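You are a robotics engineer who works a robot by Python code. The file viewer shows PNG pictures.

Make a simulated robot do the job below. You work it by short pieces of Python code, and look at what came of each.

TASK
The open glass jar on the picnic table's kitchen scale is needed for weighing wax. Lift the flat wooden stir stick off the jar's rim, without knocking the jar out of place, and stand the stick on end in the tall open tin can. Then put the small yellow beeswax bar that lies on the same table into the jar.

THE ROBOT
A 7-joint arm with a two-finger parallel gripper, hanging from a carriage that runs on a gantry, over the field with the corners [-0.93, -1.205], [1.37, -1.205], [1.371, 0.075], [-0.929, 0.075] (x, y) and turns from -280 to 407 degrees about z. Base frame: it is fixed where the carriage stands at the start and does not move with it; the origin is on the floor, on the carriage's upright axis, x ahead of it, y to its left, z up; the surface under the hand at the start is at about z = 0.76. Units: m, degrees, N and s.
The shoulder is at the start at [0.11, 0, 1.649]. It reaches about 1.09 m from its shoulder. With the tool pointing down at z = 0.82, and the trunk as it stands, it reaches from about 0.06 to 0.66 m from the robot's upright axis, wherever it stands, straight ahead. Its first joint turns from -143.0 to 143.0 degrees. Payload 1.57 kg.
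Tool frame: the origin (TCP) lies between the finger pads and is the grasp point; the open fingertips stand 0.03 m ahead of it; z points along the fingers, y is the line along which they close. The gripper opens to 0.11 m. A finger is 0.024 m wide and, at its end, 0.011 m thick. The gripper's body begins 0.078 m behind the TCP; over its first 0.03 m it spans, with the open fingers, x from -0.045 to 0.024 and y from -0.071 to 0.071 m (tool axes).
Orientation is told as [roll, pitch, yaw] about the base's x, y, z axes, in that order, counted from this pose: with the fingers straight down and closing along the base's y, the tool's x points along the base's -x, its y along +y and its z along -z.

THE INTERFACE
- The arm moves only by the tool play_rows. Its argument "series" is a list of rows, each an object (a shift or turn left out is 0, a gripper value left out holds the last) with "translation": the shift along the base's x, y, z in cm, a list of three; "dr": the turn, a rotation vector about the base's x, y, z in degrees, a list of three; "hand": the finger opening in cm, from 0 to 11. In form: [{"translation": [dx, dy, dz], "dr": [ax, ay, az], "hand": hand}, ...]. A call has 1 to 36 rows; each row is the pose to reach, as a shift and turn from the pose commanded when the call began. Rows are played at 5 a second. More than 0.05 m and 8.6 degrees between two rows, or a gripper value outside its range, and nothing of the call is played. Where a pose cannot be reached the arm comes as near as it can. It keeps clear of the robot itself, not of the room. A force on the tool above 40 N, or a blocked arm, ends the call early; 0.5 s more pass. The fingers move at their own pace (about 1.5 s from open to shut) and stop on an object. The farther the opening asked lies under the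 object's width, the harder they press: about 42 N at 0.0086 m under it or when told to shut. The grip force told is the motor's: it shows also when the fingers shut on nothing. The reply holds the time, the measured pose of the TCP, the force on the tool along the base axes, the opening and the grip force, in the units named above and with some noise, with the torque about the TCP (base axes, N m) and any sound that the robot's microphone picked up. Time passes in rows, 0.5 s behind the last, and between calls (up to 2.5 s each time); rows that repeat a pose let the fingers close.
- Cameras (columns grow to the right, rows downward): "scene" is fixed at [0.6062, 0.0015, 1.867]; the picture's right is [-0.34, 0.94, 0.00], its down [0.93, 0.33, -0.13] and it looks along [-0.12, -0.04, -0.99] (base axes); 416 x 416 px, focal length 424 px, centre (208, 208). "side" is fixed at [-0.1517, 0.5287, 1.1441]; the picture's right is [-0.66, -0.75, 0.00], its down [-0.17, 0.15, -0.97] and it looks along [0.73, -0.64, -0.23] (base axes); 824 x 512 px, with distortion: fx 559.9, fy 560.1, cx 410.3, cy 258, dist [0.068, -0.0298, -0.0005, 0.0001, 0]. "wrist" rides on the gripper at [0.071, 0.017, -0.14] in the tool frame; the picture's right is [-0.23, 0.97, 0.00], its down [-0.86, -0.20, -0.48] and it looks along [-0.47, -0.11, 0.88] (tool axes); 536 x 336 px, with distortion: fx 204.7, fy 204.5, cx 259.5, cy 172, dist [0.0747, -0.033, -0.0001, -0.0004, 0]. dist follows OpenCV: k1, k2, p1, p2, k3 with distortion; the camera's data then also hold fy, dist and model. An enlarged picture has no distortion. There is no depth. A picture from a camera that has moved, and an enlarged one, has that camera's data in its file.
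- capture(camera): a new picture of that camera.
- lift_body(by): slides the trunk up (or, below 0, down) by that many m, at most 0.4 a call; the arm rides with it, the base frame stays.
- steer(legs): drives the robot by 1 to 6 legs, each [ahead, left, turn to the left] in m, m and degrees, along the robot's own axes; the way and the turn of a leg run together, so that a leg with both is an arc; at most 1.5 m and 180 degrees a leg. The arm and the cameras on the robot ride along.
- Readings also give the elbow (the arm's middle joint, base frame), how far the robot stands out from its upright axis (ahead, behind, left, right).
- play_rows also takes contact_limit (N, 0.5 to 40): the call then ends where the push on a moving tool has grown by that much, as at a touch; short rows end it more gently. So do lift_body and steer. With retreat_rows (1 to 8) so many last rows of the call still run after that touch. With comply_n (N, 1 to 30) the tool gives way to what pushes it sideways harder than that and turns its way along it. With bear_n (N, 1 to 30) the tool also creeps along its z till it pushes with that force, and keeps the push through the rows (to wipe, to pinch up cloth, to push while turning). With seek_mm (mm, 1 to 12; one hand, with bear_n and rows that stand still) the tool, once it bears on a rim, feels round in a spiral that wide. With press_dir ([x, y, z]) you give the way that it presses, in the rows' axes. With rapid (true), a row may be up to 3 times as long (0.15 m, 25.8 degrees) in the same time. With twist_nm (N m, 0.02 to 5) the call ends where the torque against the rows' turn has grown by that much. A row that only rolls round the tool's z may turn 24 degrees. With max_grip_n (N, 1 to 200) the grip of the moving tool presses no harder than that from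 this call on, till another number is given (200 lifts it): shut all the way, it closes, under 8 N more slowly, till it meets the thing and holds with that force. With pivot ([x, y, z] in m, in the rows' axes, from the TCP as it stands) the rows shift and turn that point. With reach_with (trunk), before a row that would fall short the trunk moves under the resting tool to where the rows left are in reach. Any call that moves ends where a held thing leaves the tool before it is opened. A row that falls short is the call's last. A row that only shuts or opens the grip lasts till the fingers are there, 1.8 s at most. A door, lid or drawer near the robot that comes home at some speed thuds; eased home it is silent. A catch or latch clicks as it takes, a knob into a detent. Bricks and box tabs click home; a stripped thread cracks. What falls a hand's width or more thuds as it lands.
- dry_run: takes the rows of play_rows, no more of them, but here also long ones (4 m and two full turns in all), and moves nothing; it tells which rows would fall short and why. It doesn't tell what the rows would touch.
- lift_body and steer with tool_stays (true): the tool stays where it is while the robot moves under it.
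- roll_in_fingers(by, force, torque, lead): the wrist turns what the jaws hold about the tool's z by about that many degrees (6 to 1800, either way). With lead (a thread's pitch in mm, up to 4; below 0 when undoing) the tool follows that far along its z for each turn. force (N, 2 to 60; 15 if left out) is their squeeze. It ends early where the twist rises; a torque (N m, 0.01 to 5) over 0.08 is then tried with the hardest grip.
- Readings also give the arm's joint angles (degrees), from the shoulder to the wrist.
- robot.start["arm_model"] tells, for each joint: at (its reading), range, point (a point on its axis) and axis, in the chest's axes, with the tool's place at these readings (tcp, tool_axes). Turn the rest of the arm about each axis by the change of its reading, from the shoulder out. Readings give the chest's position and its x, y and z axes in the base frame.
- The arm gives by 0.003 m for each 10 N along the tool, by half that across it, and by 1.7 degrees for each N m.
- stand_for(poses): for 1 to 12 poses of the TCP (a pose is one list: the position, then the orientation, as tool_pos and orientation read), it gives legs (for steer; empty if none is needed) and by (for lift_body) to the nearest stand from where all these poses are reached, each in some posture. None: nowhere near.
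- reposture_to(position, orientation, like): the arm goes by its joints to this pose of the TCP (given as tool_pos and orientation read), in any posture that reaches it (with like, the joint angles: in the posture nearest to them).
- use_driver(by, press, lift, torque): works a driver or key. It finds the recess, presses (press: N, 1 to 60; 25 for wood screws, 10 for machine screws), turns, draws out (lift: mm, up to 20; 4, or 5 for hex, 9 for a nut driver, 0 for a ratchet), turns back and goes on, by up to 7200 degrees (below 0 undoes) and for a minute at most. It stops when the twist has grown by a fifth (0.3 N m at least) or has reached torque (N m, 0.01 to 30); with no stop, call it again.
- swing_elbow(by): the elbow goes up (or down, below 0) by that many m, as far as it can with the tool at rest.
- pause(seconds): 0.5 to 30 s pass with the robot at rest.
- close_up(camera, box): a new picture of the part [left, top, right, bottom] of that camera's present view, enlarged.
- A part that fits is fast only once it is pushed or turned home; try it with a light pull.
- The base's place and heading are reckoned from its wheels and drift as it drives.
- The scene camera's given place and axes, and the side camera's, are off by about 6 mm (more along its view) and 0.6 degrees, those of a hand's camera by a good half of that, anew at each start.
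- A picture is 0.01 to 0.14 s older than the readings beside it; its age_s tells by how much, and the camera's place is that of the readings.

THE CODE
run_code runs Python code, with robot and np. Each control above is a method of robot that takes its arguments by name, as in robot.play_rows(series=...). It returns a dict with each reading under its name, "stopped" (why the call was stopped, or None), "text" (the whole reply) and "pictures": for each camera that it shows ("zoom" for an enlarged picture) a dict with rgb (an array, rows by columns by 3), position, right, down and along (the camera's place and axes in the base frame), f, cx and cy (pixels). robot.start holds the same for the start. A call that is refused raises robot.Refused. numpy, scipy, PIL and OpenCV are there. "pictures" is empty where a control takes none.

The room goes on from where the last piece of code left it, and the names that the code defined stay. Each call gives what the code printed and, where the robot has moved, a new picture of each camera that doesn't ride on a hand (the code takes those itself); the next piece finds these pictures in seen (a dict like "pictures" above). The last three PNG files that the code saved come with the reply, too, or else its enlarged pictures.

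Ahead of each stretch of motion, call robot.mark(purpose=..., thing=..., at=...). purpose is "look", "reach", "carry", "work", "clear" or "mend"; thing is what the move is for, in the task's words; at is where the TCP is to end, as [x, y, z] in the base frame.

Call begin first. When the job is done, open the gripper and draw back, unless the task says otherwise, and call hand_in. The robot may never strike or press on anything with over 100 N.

Request:
begin()

```text
The code runs in /workdir/runs/start0.
clock: 0.0
tool_pos: [0.6246, -0.371, 1.1554]
orientation: [0.0, -0.1, 0.1]
contact_force: [-0.1, 0.2, -1.1]
ft_torque: [0.01, 0.0, 0.0]
opening: 0.1102
grip_force: 0.1
joint angles: [-7.3, 29.9, 28.9, 0.3, 0.3, -30.4, -50.6]
elbow: [0.4876, -0.207, 1.4737]
trunk travel left (down, up): [-0.502, 0.093]
robot x, y, heading: [-0.0014, 0.0016, 0.1]
stands out: [0.691, 0.14, 0.1, 0.442]
chest position: [-0.0001, 0.0017, 1.5641]
chest axes: [[1.0, 0.0, 0.0], [0.0, 1.0, 0.0], [0.0, 0.0, 1.0]]
at 0 s; pictures: scene, side
```

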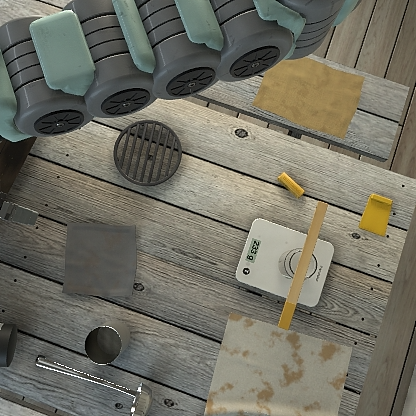

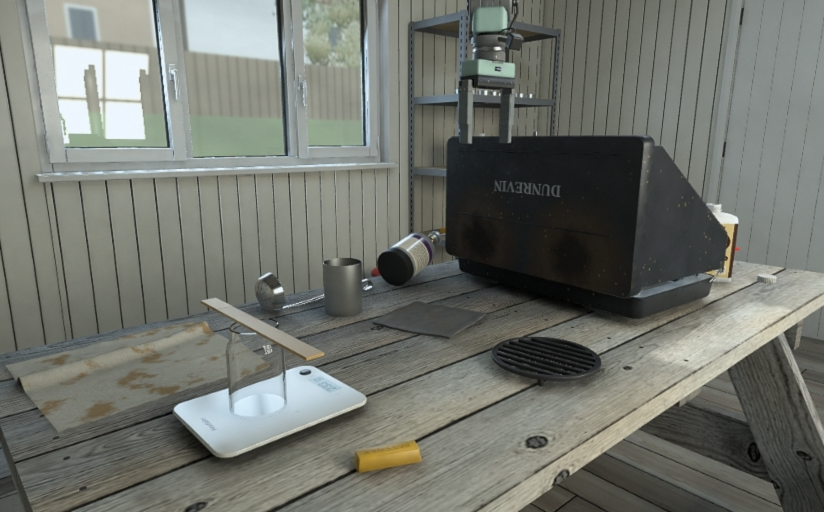

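```python
import json
print({k:(v if k not in('pictures',) else None) for k,v in robot.start.items()})
for k,p in robot.start['pictures'].items():
    print(k,{a:b for a,b in p.items() if a!='rgb'})
from PIL import Image
z1=robot.close_up(camera='scene',box=[230,170,400,340])
z2=robot.close_up(camera='side',box=[160,270,400,470])
z3=robot.close_up(camera='side',box=[240,220,460,340])
for z in (z1,z2,z3):
    print({a:b for a,b in z['pictures']['zoom'].items() if a!='rgb'}, z['pictures']['zoom']['rgb'].shape)
```

```text
{'stopped': None, 'text': 'clock: 0.0\ntool_pos: [0.6246, -0.371, 1.1554]\norientation: [0.0, -0.1, 0.1]\ncontact_force: [-0.1, 0.2, -1.1]\nft_torque: [0.01, 0.0, 0.0]\nopening: 0.1102\ngrip_force: 0.1\njoint angles: [-7.3, 29.9, 28.9, 0.3, 0.3, -30.4, -50.6]\nelbow: [0.4876, -0.207, 1.4737]\ntrunk travel left (down, up): [-0.502, 0.093]\nrobot x, y, heading: [-0.0014, 0.0016, 0.1]\nstands out: [0.691, 0.14, 0.1, 0.442]\nchest position: [-0.0001, 0.0017, 1.5641]\nchest axes: [[1.0, 0.0, 0.0], [0.0, 1.0, 0.0], [0.0, 0.0, 1.0]]', 'clock': 0.0, 'tool_pos': [0.6246, -0.371, 1.1554], 'orientation': [0.0, -0.1, 0.1], 'contact_force': [-0.1, 0.2, -1.1], 'ft_torque': [0.01, 0.0, 0.0], 'opening': 0.1102, 'grip_force': 0.1, 'joint angles': [-7.3, 29.9, 28.9, 0.3, 0.3, -30.4, -50.6], 'elbow': [0.4876, -0.207, 1.4737], 'trunk travel left (down, up)': [-0.502, 0.093], 'robot x, y, heading': [-0.0014, 0.0016, 0.1], 'stands out': [0.691, 0.14, 0.1, 0.442], 'chest position': [-0.0001, 0.0017, 1.5641], 'chest axes': [[1.0, 0.0, 0.0], [0.0, 1.0, 0.0], [0.0, 0.0, 1.0]], 'pictures': None, 'arm_model': {'at': [-7.27, 29.86, 28.91, 0.33, 0.35, -30.37, -50.56], 'range': [[-141.0, 141.0], [-24.0, 37.0], [-36.0, 36.0], [-17.0, 37.0], [-164.0, 164.0], [-39.0, 39.0], [-172.0, 172.0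]], 'point': [[0.11, 0.0, 0.085], [0.198, 0.0112, -0.0893], [0.3232, -0.0045, -0.0902], [0.4887, -0.2058, -0.089], [0.5301, -0.2561, -0.0878], [0.6247, -0.371, -0.1748], [0.6247, -0.371, -0.2348]], 'axis': [[0.0, 0.0, -1.0], [0.3798, -2.9759, 0.0], [-0.0146, -0.0019, -1.9999], [-3.0889, -2.5413, 0.0249], [0.6353, -0.772, 0.0189], [-2.3165, -1.9063, 0.0005], [-0.0003, 0.0001, -1.0]], 'slides': [False, False, False, False, False, False, False], 'tcp': [0.6246, -0.371, -0.4078], 'tool_axes': [[-1.0, -0.0002, 0.0003], [-0.0002, 1.0, 0.0001], [-0.0003, 0.0001, -1.0]]}}
scene {'position': array([6.062e-01, 1.500e-03, 1.867e+00]), 'right': array([-0.3365,  0.9417,  0.    ]), 'down': array([ 0.9338,  0.3337, -0.129 ]), 'along': array([-0.1215, -0.0434, -0.9916]), 'f': 423.9, 'cx': 208.0, 'cy': 208.0, 'age_s': 0.123}
wrist {'position': array([ 0.5531, -0.3548,  1.2952]), 'right': array([ 0.2278,  0.9737, -0.0017]), 'down': array([ 0.8552, -0.1992,  0.4785]), 'along': array([ 0.4655, -0.1104, -0.8781]), 'f': 204.7, 'cx': 259.5, 'cy': 172.0, 'fy': 204.5, 'dist': array([ 0.0747, -0.033 , -0.0001, -0.0004,  0.    ]), 'model': 'radial', 'age_s': 0.134}
side {'position': array([-0.1517,  0.5287,  1.1441]), 'right': array([-0.6619, -0.7496,  0.    ]), 'down': array([-0.1688,  0.1491, -0.9743]), 'along': array([ 0.7304, -0.6449, -0.2252]), 'f': 559.9, 'cx': 410.3, 'cy': 258.0, 'fy': 560.1, 'dist': array([ 0.068 , -0.0298, -0.0005,  0.0001,  0.    ]), 'model': 'radial', 'age_s': 0.131}
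{'position': array([6.062e-01, 1.500e-03, 1.867e+00]), 'right': array([-0.3365,  0.9417,  0.    ]), 'down': array([ 0.9338,  0.3337, -0.129 ]), 'along': array([-0.1215, -0.0434, -0.9916]), 'f': 1037.3, 'cx': -53.8, 'cy': 93.0, 'age_s': 0.123} (416, 416, 3)
{'position': array([-0.1517,  0.5287,  1.1441]), 'right': array([-0.6619, -0.7496,  0.    ]), 'down': array([-0.1688,  0.1491, -0.9743]), 'along': array([ 0.7304, -0.6449, -0.2252]), 'f': 1443.3, 'cx': 743.9, 'cy': -30.8, 'age_s': 0.131} (511, 824, 3)
{'position': array([-0.1517,  0.5287,  1.1441]), 'right': array([-0.6619, -0.7496,  0.    ]), 'down': array([-0.1688,  0.1491, -0.9743]), 'along': array([ 0.7304, -0.6449, -0.2252]), 'f': 2107.1, 'cx': 637.0, 'cy': 172.8, 'age_s': 0.131} (511, 824, 3)
at 0 s; pictures: 002_zoom.png, 003_zoom.png, 004_zoom.png
```

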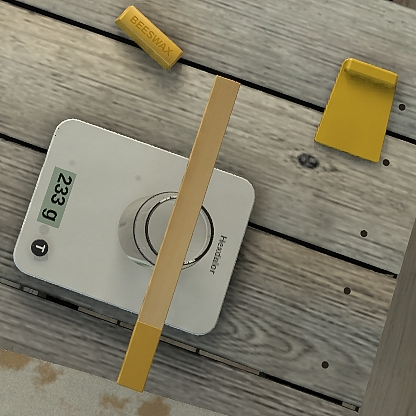

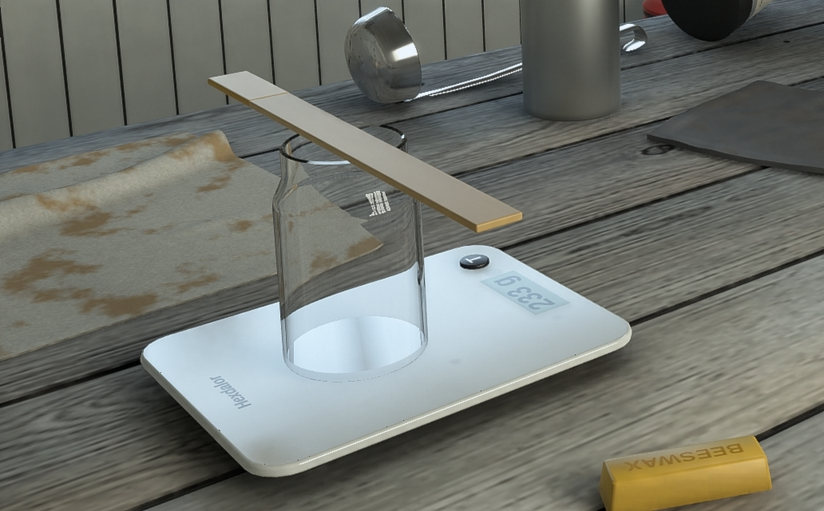

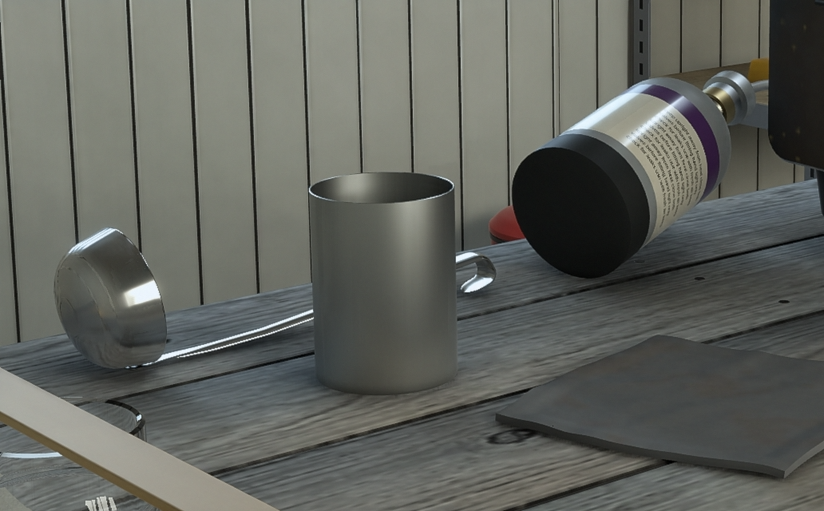

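```python
import cv2
Z={}
def zoom(name,cam,box):
    r=robot.close_up(camera=cam,box=box); Z[name]=r['pictures']['zoom']; 
    p=Z[name]; print(name,p['f'],p['cx'],p['cy'],p['rgb'].shape)
    return p
def save(p,name,s=1):
    im=Image.fromarray(p['rgb'] if isinstance(p,dict) else p)
    if s!=1: im=im.resize((im.width*s,im.height*s),Image.LANCZOS)
    im.save(name)
Z['s1']=z1['pictures']['zoom'];Z['d1']=z2['pictures']['zoom'];Z['d2']=z3['pictures']['zoom']
save(zoom('scan','scene',[70,310,140,380]),'a.png',2)
save(zoom('sbar','scene',[265,160,335,230]),'b.png',2)
save(robot.start['pictures']['wrist'],'c.png',2)
```

```text
scan 2519.2 820.1 -606.2 (416, 416, 3)
sbar 2519.2 -338.7 285.3 (416, 416, 3)
at 0 s; pictures: a.png, b.png, c.png
```

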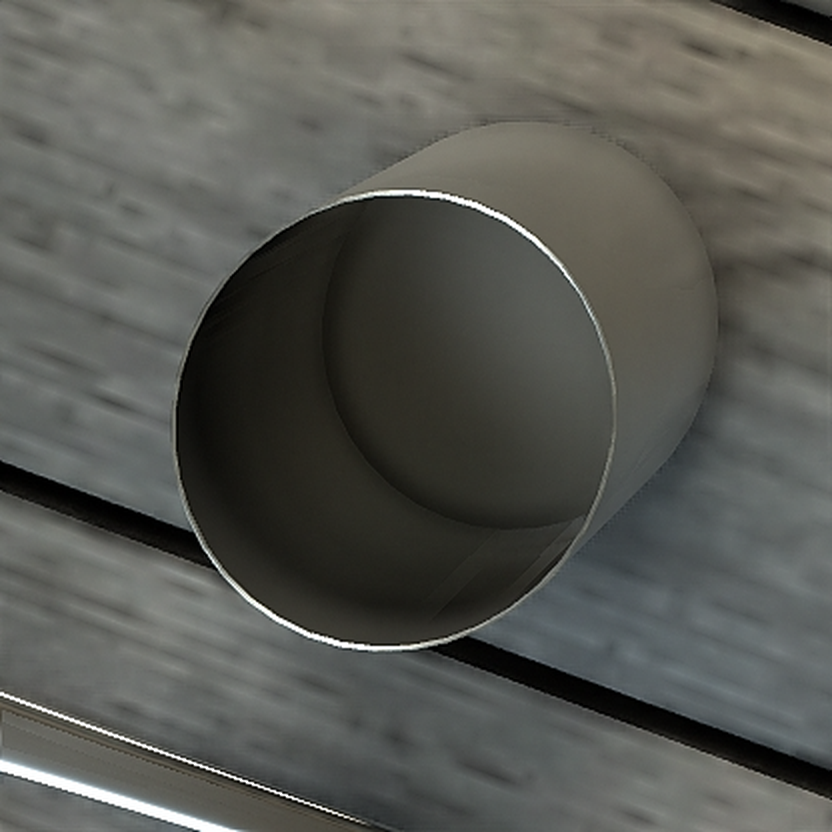

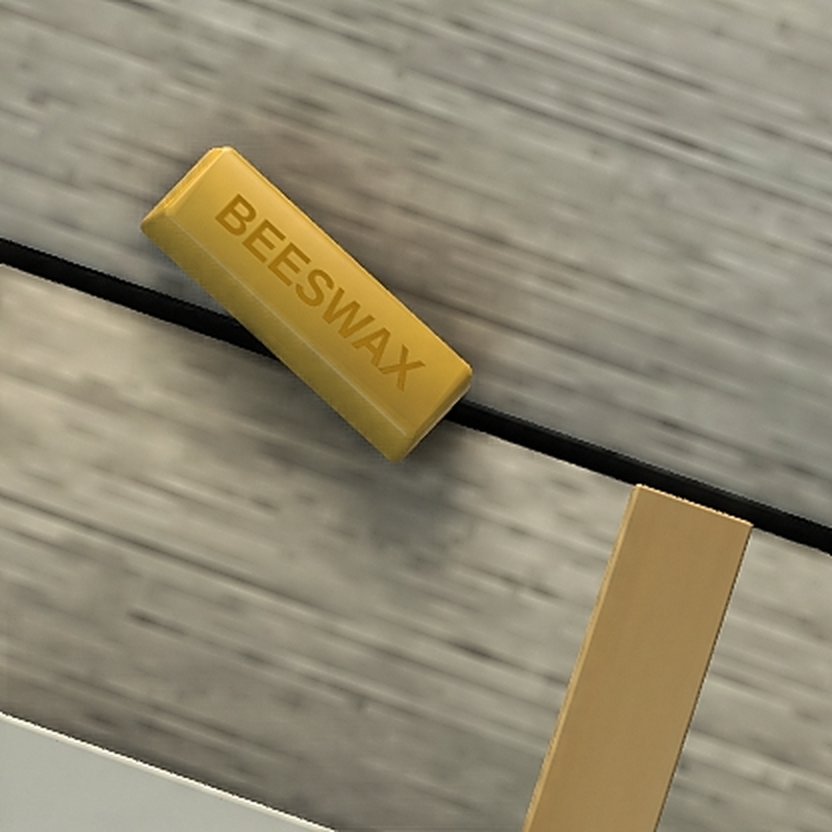

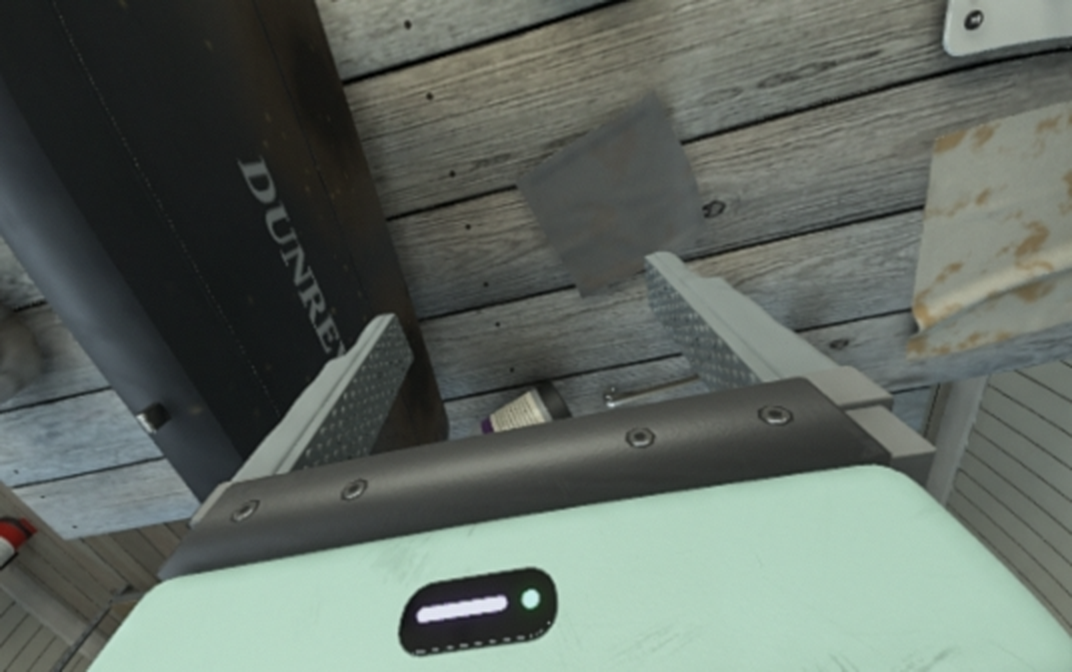

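```python
save(zoom('sjar','scene',[265,230,335,300]),'a.png',2)
save(zoom('stip','scene',[255,275,325,345]),'b.png',2)
save(zoom('dstick','side',[190,285,340,380]),'c.png',2)
```

```text
sjar 2519.2 -338.7 -130.7 (416, 416, 3)
stip 2519.2 -279.3 -398.2 (416, 416, 3)
dstick 3021.8 1189.7 -144.7 (511, 824, 3)
at 0 s; pictures: a.png, b.png, c.png
```

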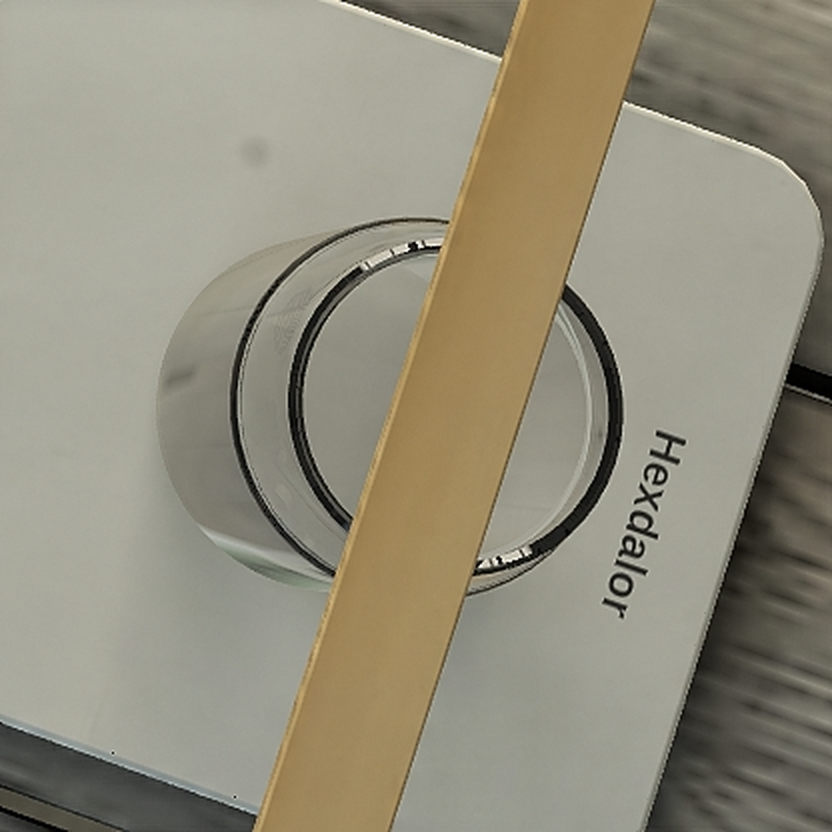

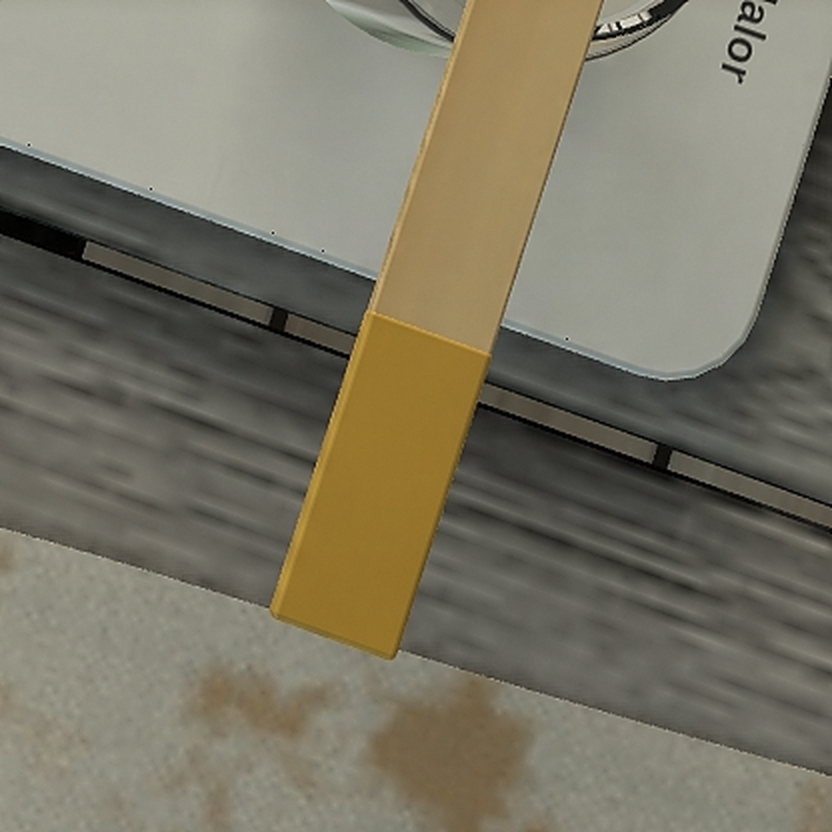

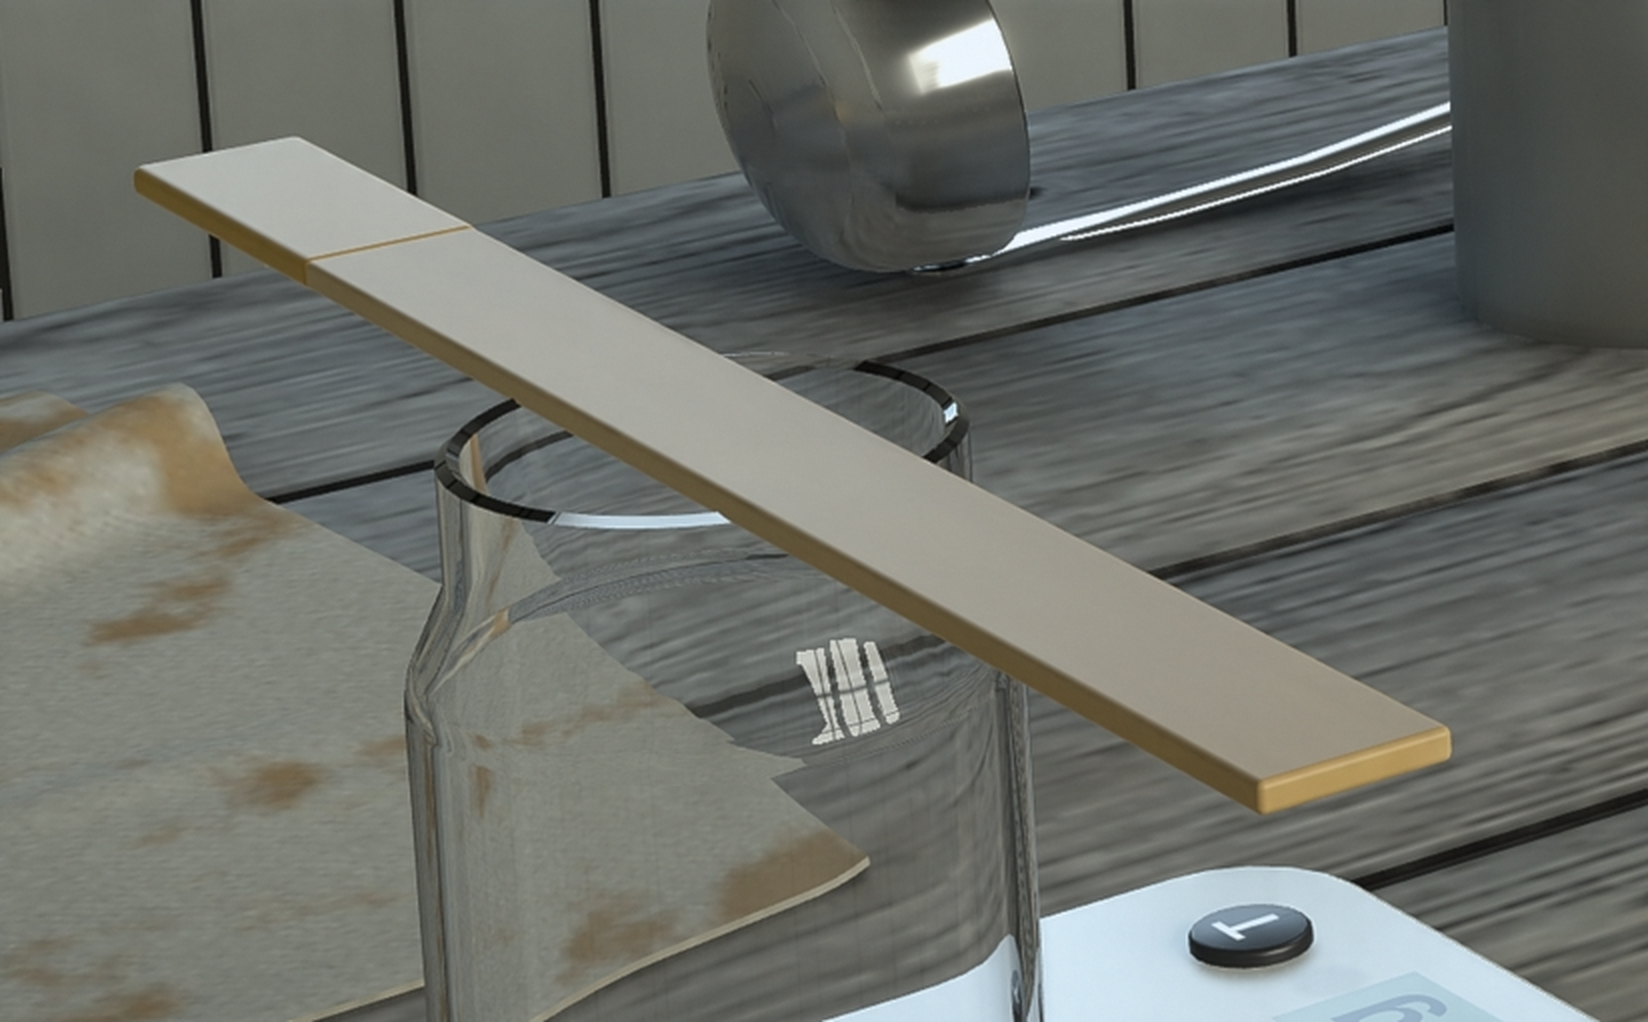

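```python
save(zoom('dbar','side',[320,415,460,500]),'a.png',2)
save(zoom('dgrip','side',[400,0,600,160]),'b.png',2)
save(zoom('djar','side',[180,310,340,430]),'c.png',2)
```

```text
dbar 3315.6 531.3 -914.8 (511, 824, 3)
dgrip 1817.0 123.7 825.7 (511, 824, 3)
djar 2398.0 1049.3 -220.6 (511, 824, 3)
at 0 s; pictures: a.png, b.png, c.png
```

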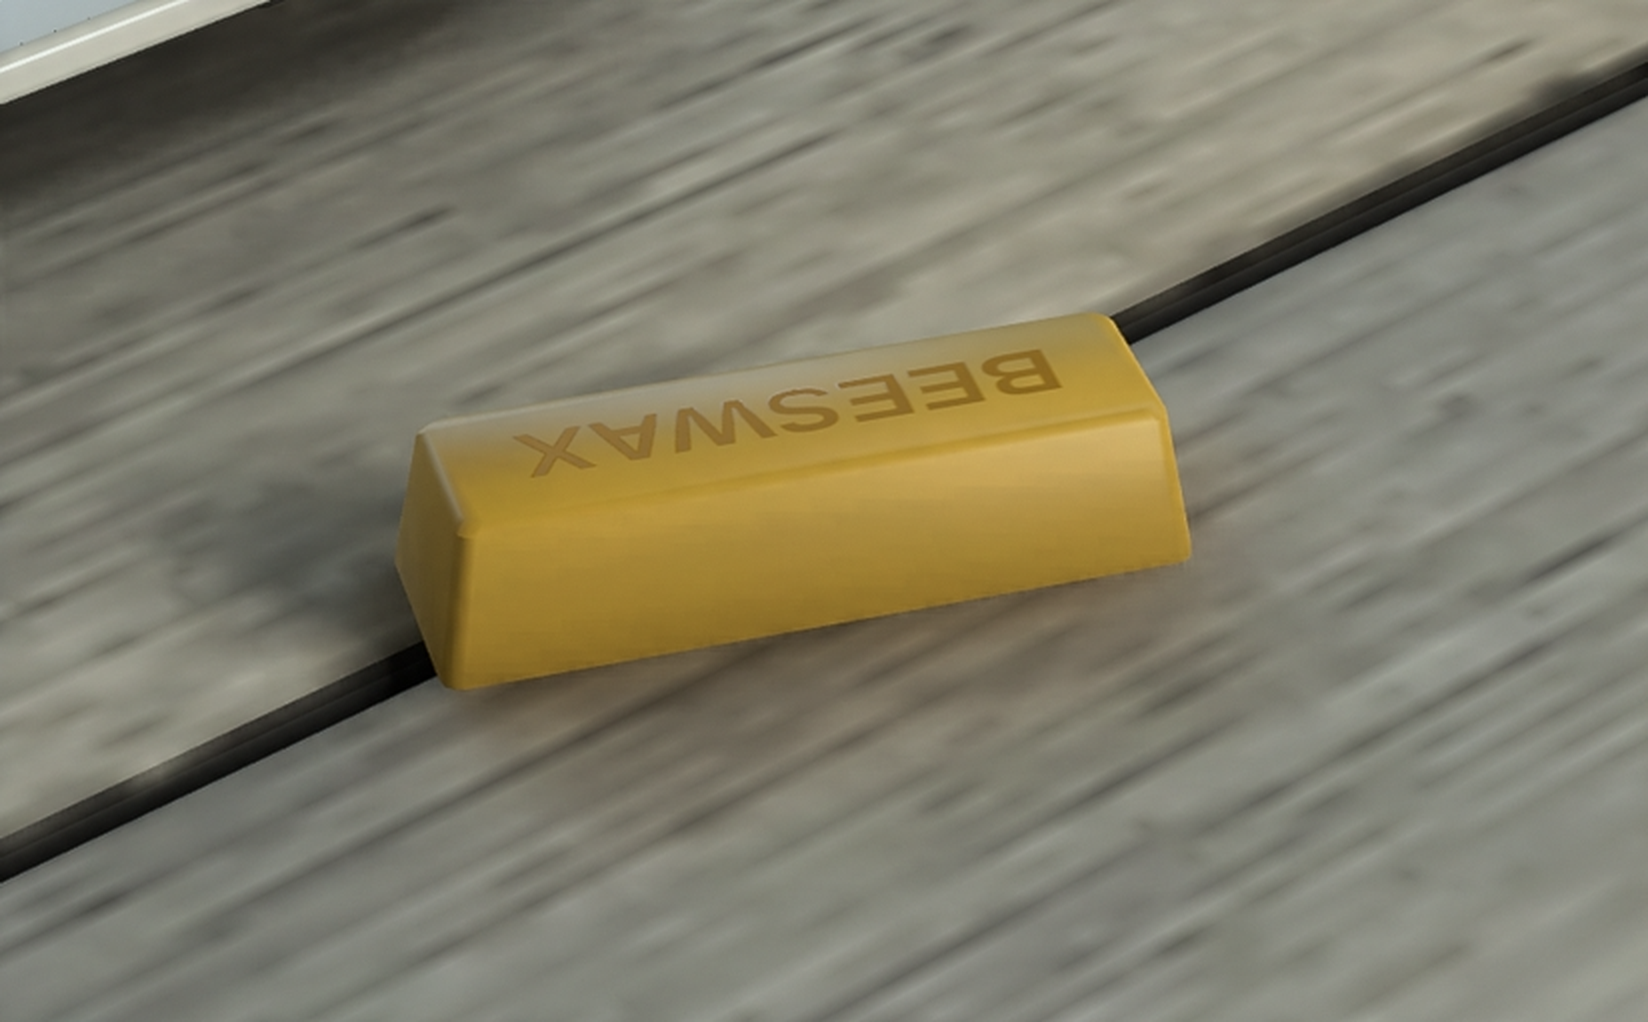

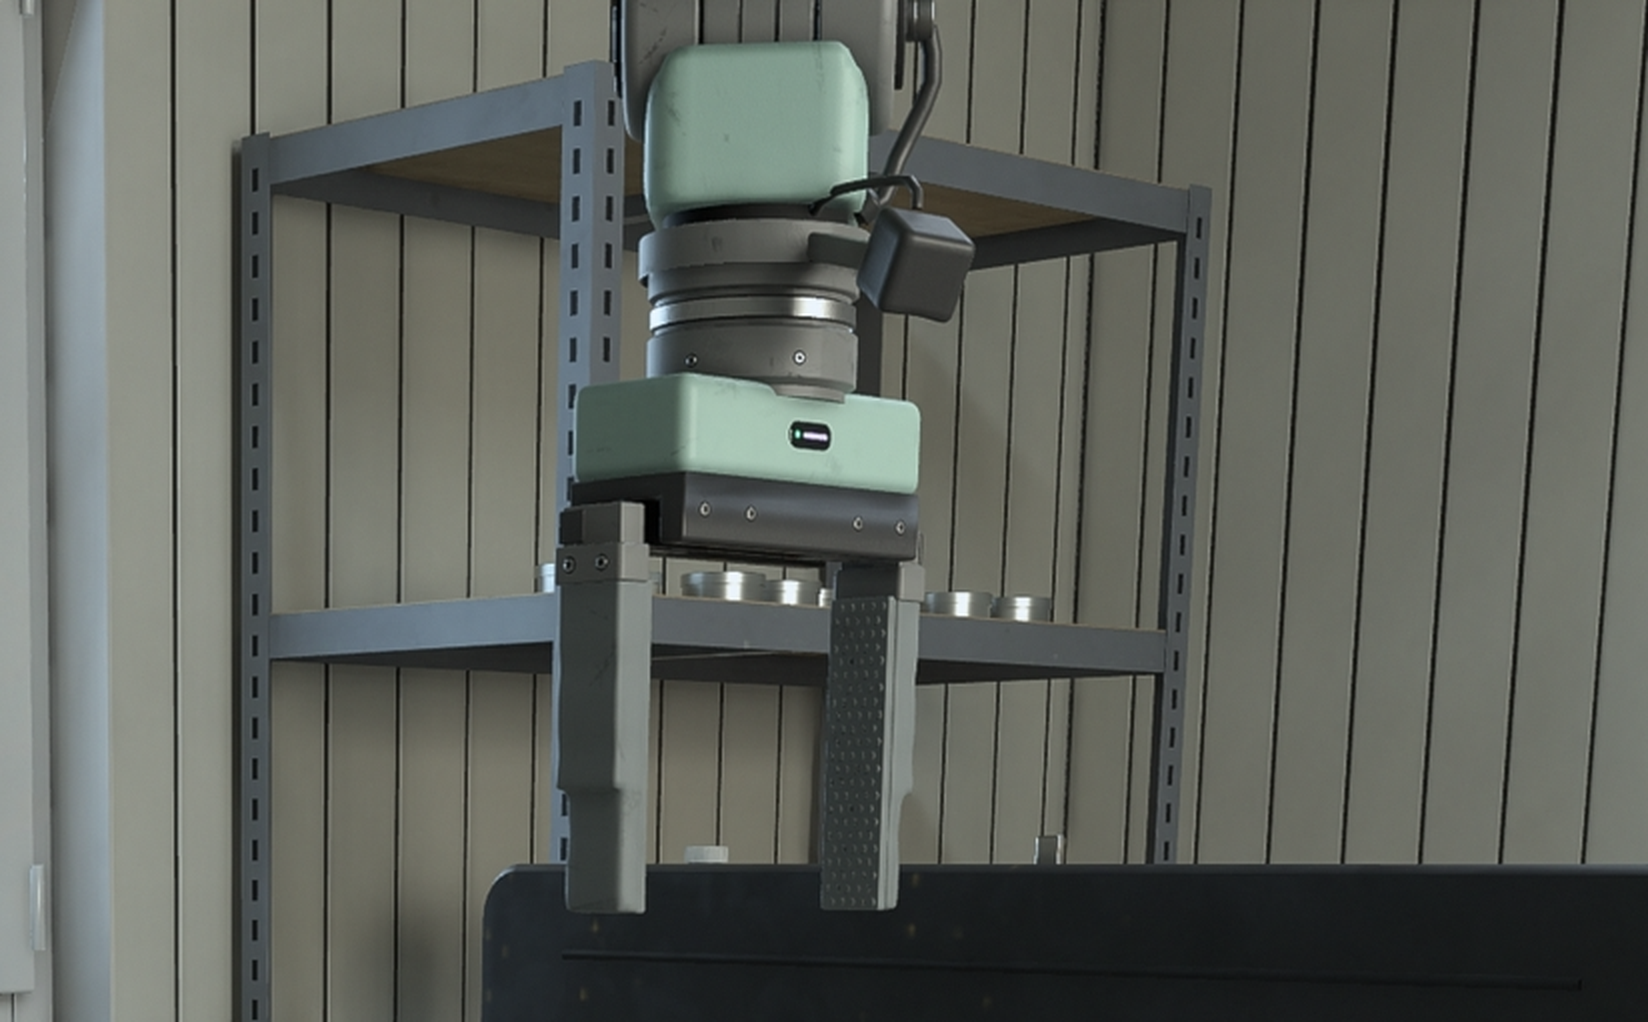

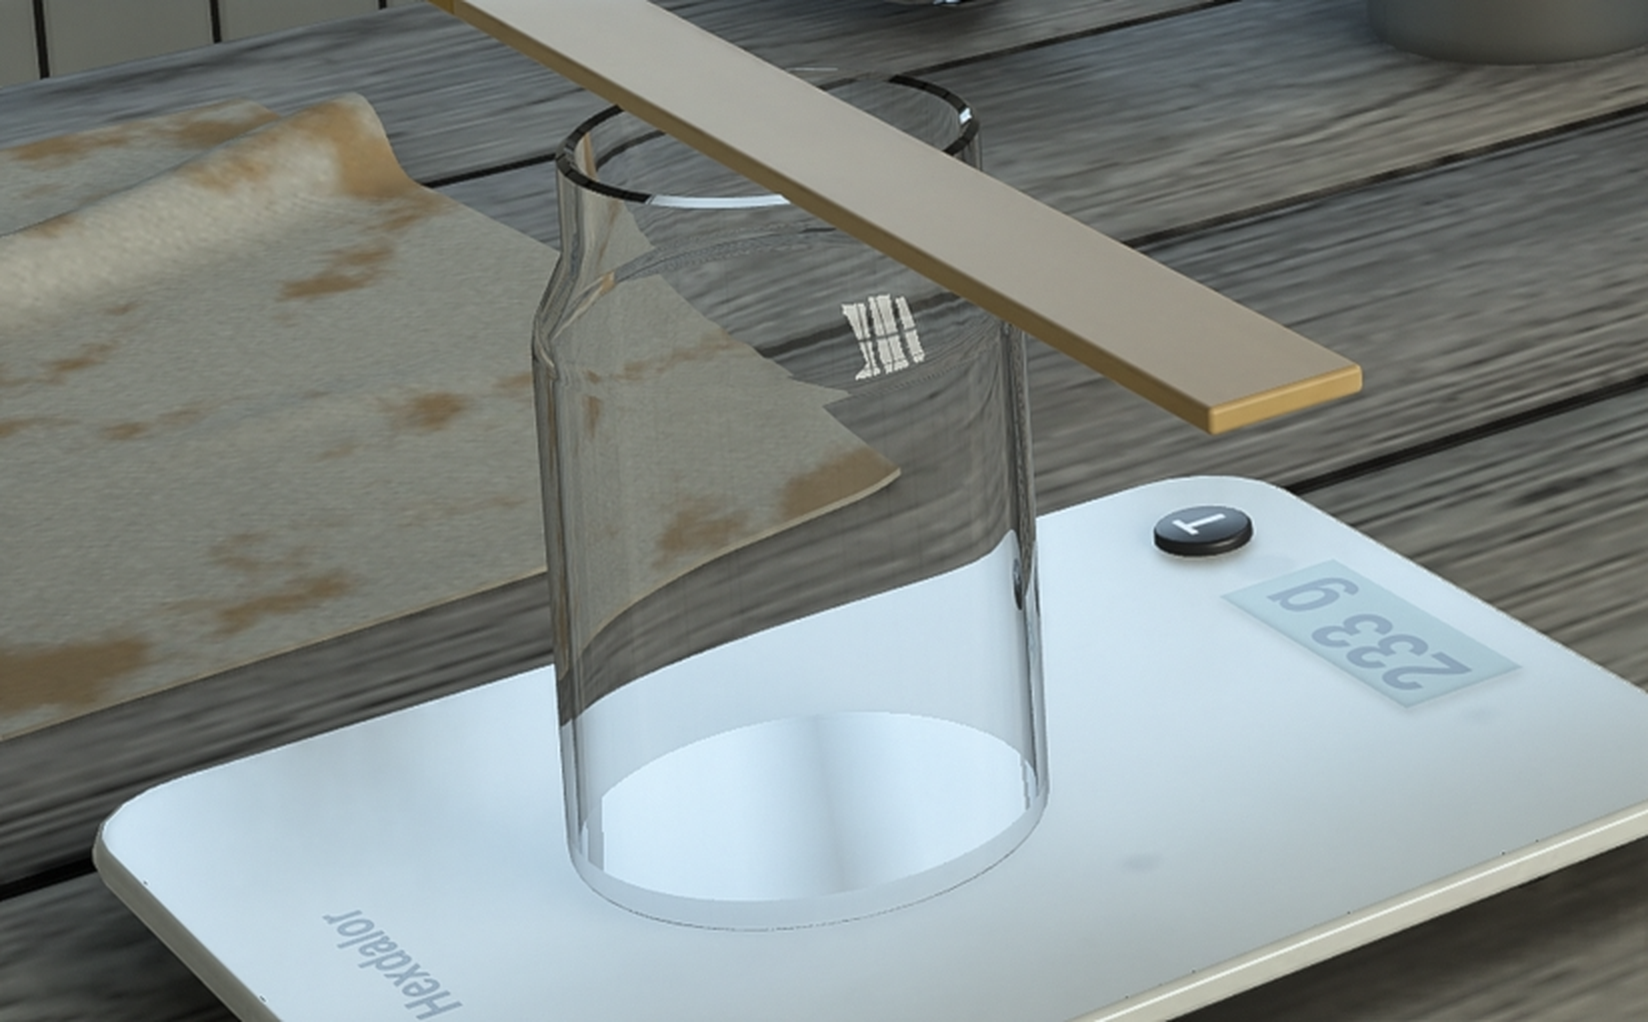

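```python
from scipy.spatial.transform import Rotation as Ro
from scipy.optimize import least_squares
np.set_printoptions(precision=4,suppress=True,linewidth=160)
def ray(p,u,v,s=1):
    u=(u+0.5)/s-0.5; v=(v+0.5)/s-0.5
    fy=p.get('fy',p['f'])
    if p.get('dist') is not None:
        K=np.array([[p['f'],0,p['cx']],[0,fy,p['cy']],[0,0,1]])
        x,y=cv2.undistortPoints(np.array([[[u,v]]],float),K,np.array(p['dist'],float))[0,0]
    else: x=(u-p['cx'])/p['f']; y=(v-p['cy'])/fy
    d=x*np.array(p['right'])+y*np.array(p['down'])+np.array(p['along'])
    return np.array(p['position'],float),d/np.linalg.norm(d)
def proj(p,X,s=1):
    d=np.array(X)-p['position']; x=d@p['right']/(d@p['along']); y=d@p['down']/(d@p['along'])
    if p.get('dist') is not None:
        k1,k2,p1,p2,k3=p['dist']; r2=x*x+y*y; k=1+k1*r2+k2*r2*r2+k3*r2**3
        x,y=x*k+2*p1*x*y+p2*(r2+2*x*x),y*k+p1*(r2+2*y*y)+2*p2*x*y
    return np.array([(p['f']*x+p['cx']+0.5)*s-0.5,(p.get('fy',p['f'])*y+p['cy']+0.5)*s-0.5]).T
def tri(*rays):
    A=np.zeros((3,3));b=np.zeros(3)
    for o,d in rays:
        M=np.eye(3)-np.outer(d,d);A+=M;b+=M@o
    X=np.linalg.solve(A,b)
    return X,[round(float(np.linalg.norm(np.cross(X-o,d))),4) for o,d in rays]
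def onz(r,z):
    o,d=r; return o+d*(z-o[2])/d[2]
pairs={
'near+y':(('sbar',752,524),('dstick',1262,780)),
'near-y':(('sbar',637,485),('dstick',1449,727)),
'far+y':(('stip',397,656),('dstick',137,167)),
'far-y':(('stip',275,614),('dstick',297,137)),
'wax+y':(('stip',490,355),('dstick',309,261)),
'wax-y':(('stip',372,313),('dstick',470,227)),
'barXtop_near':(('sbar',470,368),('dstick',0,0)),
}
pairs['barXtop_near']=(('sbar',470,368),('dbar',468,530))
pairs['barBtop_near']=(('sbar',227,148),('dbar',1162,408))
pairs['barBtop_far']=(('sbar',168,212),('dbar',1108,314))
pairs['barXtop_far']=(('sbar',411,433),('dbar',422,428))
pairs['barXbot_far']=(('sbar',396,462),('dbar',394,565))
for k,(a,b) in pairs.items():
    print(k,*tri(ray(Z[a[0]],a[1],a[2],2),ray(Z[b[0]],b[1],b[2],2)))
print('jar rim',*tri(ray(Z['sjar'],456,408,2),ray(Z['dstick'],702,440,2)))
print('can rim',*tri(ray(Z['scan'],394,421,2),ray(Z['d2'],381.5,187.5)))
print('can bot',*tri(ray(Z['scan'],520,323,2),ray(Z['d2'],386,372)))
print('T',*tri(ray(Z['s1'],39,247),ray(Z['djar'],1202,526,2)))
print('knot',*tri(ray(robot.start['pictures']['scene'],241,133),ray(robot.start['pictures']['side'],537,441)))
for P in ([0.6246,-0.371+0.0605,1.1554-0.03],[0.6246,-0.371-0.0605,1.1554-0.03],[0.6246-0.012,-0.371-0.055,1.1554-0.03],[0.6246+0.012,-0.371-0.055,1.1554-0.03]):
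    print(proj(Z['dgrip'],P,2))
```

```text
near+y [0.3822 0.2188 0.8866] [0.0012, 0.0012]
near-y [0.3823 0.1952 0.8861] [0.0013, 0.0013]
far+y [0.6857 0.2211 0.8849] [0.0013, 0.0013]
far-y [0.6862 0.1971 0.8844] [0.0012, 0.0012]
wax+y [0.6267 0.2204 0.8851] [0.0011, 0.0011]
wax-y [0.6269 0.197  0.8849] [0.0009, 0.0009]
barXtop_near [0.3405 0.177  0.7592] [0.0017, 0.0017]
barBtop_near [0.3106 0.1098 0.7592] [0.0024, 0.0024]
barBtop_far [0.3287 0.1018 0.7588] [0.0027, 0.0027]
barXtop_far [0.3588 0.1693 0.759 ] [0.0016, 0.0016]
barXbot_far [0.3625 0.1707 0.7419] [0.0016, 0.0016]
jar rim [0.5342 0.2084 0.8814] [0.001, 0.001]
can rim [ 0.865  -0.1645  0.8529] [0.0011, 0.0011]
can bot [ 0.8663 -0.165   0.7371] [0.001, 0.001]
T [0.5916 0.0996 0.7623] [0.0009, 0.0009]
knot [ 0.2407 -0.0345  0.7435] [0.0034, 0.0034]
[624.3319 874.5942]
[876.5345 870.4731]
[894.8867 871.0845]
[837.1203 870.2192]
at 0 s; pictures: none, as the robot has not moved
```

```python
R0=np.diag([-1.,1,-1])
def Rof(o): return Ro.from_euler('xyz',o,degrees=True).as_matrix()@R0
def oof(R): return Ro.from_matrix(R@R0.T).as_euler('xyz',degrees=True)
cmdP=np.array(robot.start['tool_pos']); cmdR=Rof([0,0,0])
def row(P,R,h=None):
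    r={'translation':[float(v) for v in (np.array(P)-cmdP)*100],'dr':[float(v) for v in Ro.from_matrix(R@cmdR.T).as_rotvec(degrees=True)]}
    if h is not None: r['hand']=float(h)
    return r
for a in (45,55):
  for yaw in (0,90,120,150):
    A=([0.40,0.207,0.905],Rof([0,-a,0]))
    L=([0.42,0.207,1.02],Rof([0,-a,0]))
    RB=Rof([0,90-a,yaw])
    M=([0.65,0.02,1.15],Rof([0,45-a,yaw/2]))
    B=([0.865,-0.165,1.19],RB); C=([0.865,-0.165,1.04],RB)
    r=robot.dry_run(series=[row(*p) for p in (A,L,M,B,C)])
    print(a,yaw,r['text'])
    s=robot.stand_for(poses=[list(map(float,list(p[0])+list(oof(p[1])))) for p in (A,L,B,C)])
    print('   ',s['text'] if s else s)
print(r.keys())
```

```text
45 0 would fall short: row 1, 3, 4, 5 (row 1: joint 3, 4 at its end (1 is at the shoulder); short by 0.275 m and 18.0 degrees; no clear posture reaches the last pose from here; with reach_with the robot looks for a place from which the rows are in reach)
    legs: [[0.375, -0.075, 0.0]]
by: 0.0
45 90 would fall short: row 1, 3, 4, 5 (row 1: joint 3, 4 at its end (1 is at the shoulder); short by 0.275 m and 18.0 degrees; no clear posture reaches the last pose from here; it does with the tool turned by [0.0, -21.0, 21.0] degrees about the base axes; with reach_with the robot looks for a place from which the rows are in reach)
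    legs: [[0.225, 0.0, 0.0]]
by: 0.0
45 120 would fall short: row 1, 3, 4, 5 (row 1: joint 3, 4 at its end (1 is at the shoulder); short by 0.275 m and 18.0 degrees; the last pose is in reach with the trunk moved by -0.05 m; with reach_with the robot looks for a place from which the rows are in reach)
    legs: [[0.15, 0.0, 0.0]]
by: 0.0
45 150 would fall short: row 1, 3, 4 (row 1: joint 3, 4 at its end (1 is at the shoulder); short by 0.275 m and 18.0 degrees; another posture of the arm reaches the last pose; with reach_with the robot looks for a place from which the rows are in reach)
    legs: [[0.075, 0.0, 0.0]]
by: 0.0
55 0 would fall short: row 1, 3, 4, 5 (row 1: joint 3, 4 at its end (1 is at the shoulder); short by 0.307 m and 26.0 degrees; no clear posture reaches the last pose from here; with reach_with the robot looks for a place from which the rows are in reach)
    legs: [[0.375, 0.0721, 0.0]]
by: 0.0
55 90 would fall short: row 1, 3, 4, 5 (row 1: joint 3, 4 at its end (1 is at the shoulder); short by 0.307 m and 26.0 degrees; no clear posture reaches the last pose from here; it does with the tool turned by [0.0, -25.0, 17.0] degrees about the base axes; with reach_with the robot looks for a place from which the rows are in reach)
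    legs: [[0.15, -0.075, 0.0]]
by: -0.1
55 120 would fall short: row 1, 3, 4, 5 (row 1: joint 3, 4 at its end (1 is at the shoulder); short by 0.307 m and 26.0 degrees; the last pose is in reach with the trunk moved by -0.1 m; with reach_with the robot looks for a place from which the rows are in reach)
    legs: [[0.15, 0.0, 0.0]]
by: 0.0
55 150 would fall short: row 1, 3, 4 (row 1: joint 3, 4 at its end (1 is at the shoulder); short by 0.307 m and 26.0 degrees; another posture of the arm reaches the last pose; with reach_with the robot looks for a place from which the rows are in reach)
    legs: [[0.15, 0.0, 0.0]]
by: 0.0
dict_keys(['stopped', 'text', 'would fall short', 'pictures'])
at 0 s; pictures: scene, side
```

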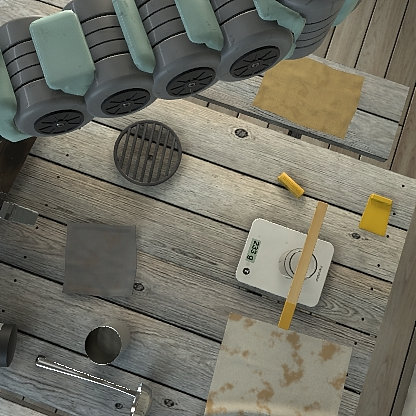

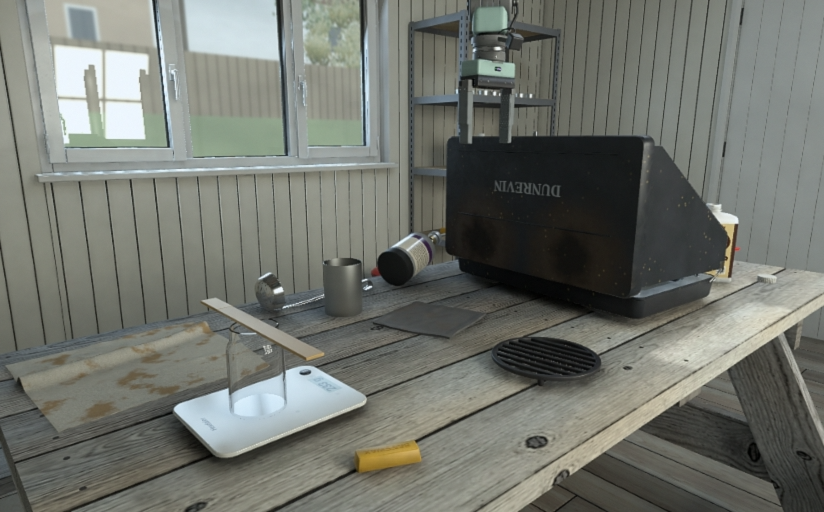

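```python
am=robot.start['arm_model']; LIM=np.array(am['range']); q0=np.array(am['at'])
def rx(a): c,s=np.cos(a),np.sin(a); return np.array([[1,0,0],[0,c,-s],[0,s,c]])
def ry(a): c,s=np.cos(a),np.sin(a); return np.array([[c,0,s],[0,1,0],[-s,0,c]])
def rz(a): c,s=np.cos(a),np.sin(a); return np.array([[c,-s,0],[s,c,0],[0,0,1]])
CH=[(0,rz,0.085)]+[(1,ry,0.065)]*3+[(2,rx,0.065)]*2+[(3,ry,0.065)]*4+[(4,rz,0.06),(5,ry,0.065),(5,ry,0.065),(5,ry,0.06),(6,rz,0.173)]
def fk(q,base=(0,0,0,1.5641),pts=False):
    R=rz(np.radians(base[2])); P=np.array([base[0],base[1],base[3]])+R@np.array([0.11,0,0.085]); out=[P]
    qq=-np.radians(q)
    for j,f,l in CH:
        R=R@f(qq[j]); P=P-R[:,2]*l; out.append(P)
    return (P,R@R0,np.array(out)) if pts else (P,R@R0)
print(fk(q0,(0,0,0,0),True))
def ik(P,R,qi,base=(0,0,0,1.5641),w=1e-4,qref=None):
    sc=np.array([1,3,2,4,1,3,1.]); qr=qi if qref is None else qref
    def f(q):
        p,r=fk(q,base); return np.r_[p-P,0.3*Ro.from_matrix(r@R.T).as_rotvec(),w*np.radians(q-qr)*sc]
    s=least_squares(f,np.clip(qi,LIM[:,0]+.01,LIM[:,1]-.01),bounds=(LIM[:,0],LIM[:,1]),x_scale=1/sc,max_nfev=60)
    return s.x,np.linalg.norm(s.fun[:6])
def margin(q): return np.min(np.minimum(q-LIM[:,0],LIM[:,1]-q)*np.array([1,3,2,4,1,3,1.]))
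rng=np.random.default_rng(0)
def sols(P,R,base=(0,0,0,1.5641),n=25):
    o=[]
    for i in range(n):
        q,e=ik(np.array(P),R,rng.uniform(LIM[:,0],LIM[:,1]),base)
        if e<1e-3:o.append(q)
    return sorted(o,key=lambda q:-margin(q))
for q in sols([0.40,0.207,0.905],Rof([0,-45,0])): print(q.round(1),round(margin(q),1))
```

```text
(array([ 0.6242, -0.3709, -0.4073]), array([[-1.    , -0.0003, -0.0002],
       [-0.0003,  1.    ,  0.0001],
       [ 0.0002,  0.0001, -1.    ]]), array([[ 0.11  ,  0.    ,  0.085 ],
       [ 0.11  ,  0.    ,  0.    ],
       [ 0.1421,  0.0041, -0.0564],
       [ 0.1978,  0.0112, -0.0891],
       [ 0.2623,  0.0194, -0.0896],
       [ 0.3227, -0.0045, -0.09  ],
       [ 0.364 , -0.0547, -0.0903],
       [ 0.4053, -0.1049, -0.0902],
       [ 0.4466, -0.1551, -0.0897],
       [ 0.4879, -0.2053, -0.0888],
       [ 0.5292, -0.2555, -0.0876],
       [ 0.5673, -0.3018, -0.0864],
       [ 0.6033, -0.3456, -0.1182],
       [ 0.6242, -0.3709, -0.1743],
       [ 0.6242, -0.3709, -0.2343],
       [ 0.6242, -0.3709, -0.4073]]))
[-64.2  -6.9  -7.   28.6 -52.8 -23.5  64.7] 33.7
[-76.   -7.5   3.8  29.3 -37.1 -28.6  79.4] 30.9
[-36.6  -8.5 -25.7  26.7 -74.8 -12.1  40.1] 20.6
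[ -25.4  -10.   -31.4   25.8  100.6    8.  -150.3] 9.2
[-100.1  -10.3   34.    29.1 -158.6   33.3  -51.3] 4.1
[-14.5 -12.  -36.   25.  -76.2  -4.3  12.6] 0.0
[ -97.6  -10.    31.5   29.4 -164.    33.6  -55.7] 0.0
[-102.5  -10.6   36.    28.8 -153.9   32.9  -47.6] 0.0
at 0 s; pictures: none, as the robot has not moved
```

```python
mid=LIM.mean(1)
def best(P,R,base,qi):
    q,e=ik(np.array(P,float),R,qi,base,w=3e-3,qref=np.r_[qi[0],mid[1],0,mid[3],qi[4],0,qi[6]])
    q,e=ik(np.array(P,float),R,q,base)
    return q,e
def track(poses,qi,base,n=10):
    q=qi.copy(); out=[]; worst=1e9; we=0
    for (P0,Ra),(P1,Rb) in zip(poses[:-1],poses[1:]):
        rv=Ro.from_matrix(Rb@Ra.T).as_rotvec()
        for t in np.linspace(0,1,n+1)[1:]:
            q,e=ik(np.array(P0)*(1-t)+np.array(P1)*t,Ro.from_rotvec(rv*t).as_matrix()@Ra,q,base,w=1e-3)
            worst=min(worst,margin(q)); we=max(we,e)
        out.append(q.copy())
    return out,worst,we
qA=np.array([-64.2,-6.9,-7.,28.6,-52.8,-23.5,64.7])
for base in [(0,0,0,1.5641),(0,0,0,1.46),(0.2,0,0,1.5641)]:
  for a in (45,):
    A=([0.40,0.207,0.905],Rof([0,-a,0])); L=([0.43,0.2,1.02],Rof([0,-a,0]))
    qa,e=best(*A,base,qA)
    print(base,a,qa.round(0),round(e,4))
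    for yaw in (60,90,120,150,175,-175,-150):
        RB=Rof([0,90-a,yaw])
        B=([0.865,-0.165,1.18],RB); C=([0.865,-0.165,1.03],RB)
        o,w,e=track([A,L,B,C],qa,base)
        print('   ',yaw,round(w,1),round(e,4),o[1].round(0),o[2].round(0))
```

```text
(0, 0, 0, 1.5641) 45 [-51.  -7. -17.  28. -65. -18.  52.] 0.0
    60 0.0 0.1511 [ -0.  29.  -2.   0. -39. -32. -63.] [  0.  25.  -2.   0. -38. -28. -57.]
    90 0.0 0.0864 [ -2.  28.  -2.  -0. -45. -28. -82.] [ -1.  24.  -2.  -0. -46. -23. -74.]
    120 2.3 0.0205 [  -3.   22.    1.    9.  -39.  -27. -118.] [  1.  24.  -1.  -1. -51. -18. -93.]
    150 2.7 0.0 [  -1.   16.    6.   18.  -10.  -26. -156.] [  -1.   16.    4.   10.  -16.  -16. -147.]
    175 0.0 0.0466 [ -16.   13.   26.   18.   37.  -23. -172.] [ -17.   12.   19.   13.   22.  -15. -172.]
    -175 3.2 0.0 [ 47.  16. -23.  15. -11. -24. 153.] [ 40.  16. -14.   8.   4. -15. 148.]
    -150 1.4 0.0096 [ 46.  21. -14.   9.  24. -25. 126.] [ 23.  23.   1.  -1.  51. -16.  97.]
(0, 0, 0, 1.46) 45 [-68.  -7. -22.  34. -70. -23.  38.] 0.0
    60 0.0 0.1296 [ -1.  32.  -2.  -0. -40. -34. -67.] [ -0.  28.  -2.   0. -38. -31. -61.]
    90 0.0 0.0608 [ -2.  31.  -2.  -0. -45. -30. -88.] [ -1.  27.  -2.  -0. -45. -26. -79.]
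    120 0.0 0.0422 [  18.   25.  -15.    9.  -50.  -31. -122.] [  11.   23.   -9.    5.  -49.  -24. -107.]
    150 0.0 0.0431 [  29.   19.  -22.   17.  -43.  -28. -165.] [  27.   16.  -17.   14.  -40.  -22. -158.]
    175 0.0 0.0464 [ -12.   16.   26.   20.   38.  -28. -172.] [ -18.   12.   25.   16.   35.  -21. -172.]
    -175 0.0 0.0483 [ 48.  19. -25.  16. -13. -29. 157.] [ 45.  15. -20.  14.  -7. -22. 152.]
    -150 0.0 0.048 [ 49.  23. -17.  11.  22. -29. 135.] [ 42.  21. -11.   7.  28. -23. 121.]
(0.2, 0, 0, 1.5641) 45 [ -88.   -8.  -29.   26. -101.  -23.   91.] 0.0
    60 0.0 0.0758 [ 29.  28. -22.  -0. -38. -39. -52.] [ -0.  24.  -2.   1. -38. -33. -53.]
    90 0.0 0.0755 [  18.   14.  -24.   18.  -86.  -36. -112.] [ 19.  13. -18.  13. -73. -32. -92.]
    120 0.0 0.0758 [  14.    8.  -28.   26.  -85.  -27. -152.] [  20.    5.  -22.   21.  -74.  -23. -134.]
    150 0.0 0.0811 [   8.    5.   -3.   34.  -21.  -35. -172.] [  10.    2.   -2.   28.  -18.  -25. -163.]
    175 0.0 0.0849 [  14.    5.   36.   32.   64.  -24. -152.] [  -1.    0.   29.   26.   45.  -18. -160.]
    -175 0.0 0.0868 [ 28.   6.   9.  32.  40. -33. 172.] [ 23.   3.   8.  27.  34. -24. 158.]
    -150 0.0 0.1047 [ 17.   8.  30.  25.  89. -27. 147.] [ 11.   6.  23.  20.  79. -23. 129.]
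at 0 s; pictures: none, as the robot has not moved
```

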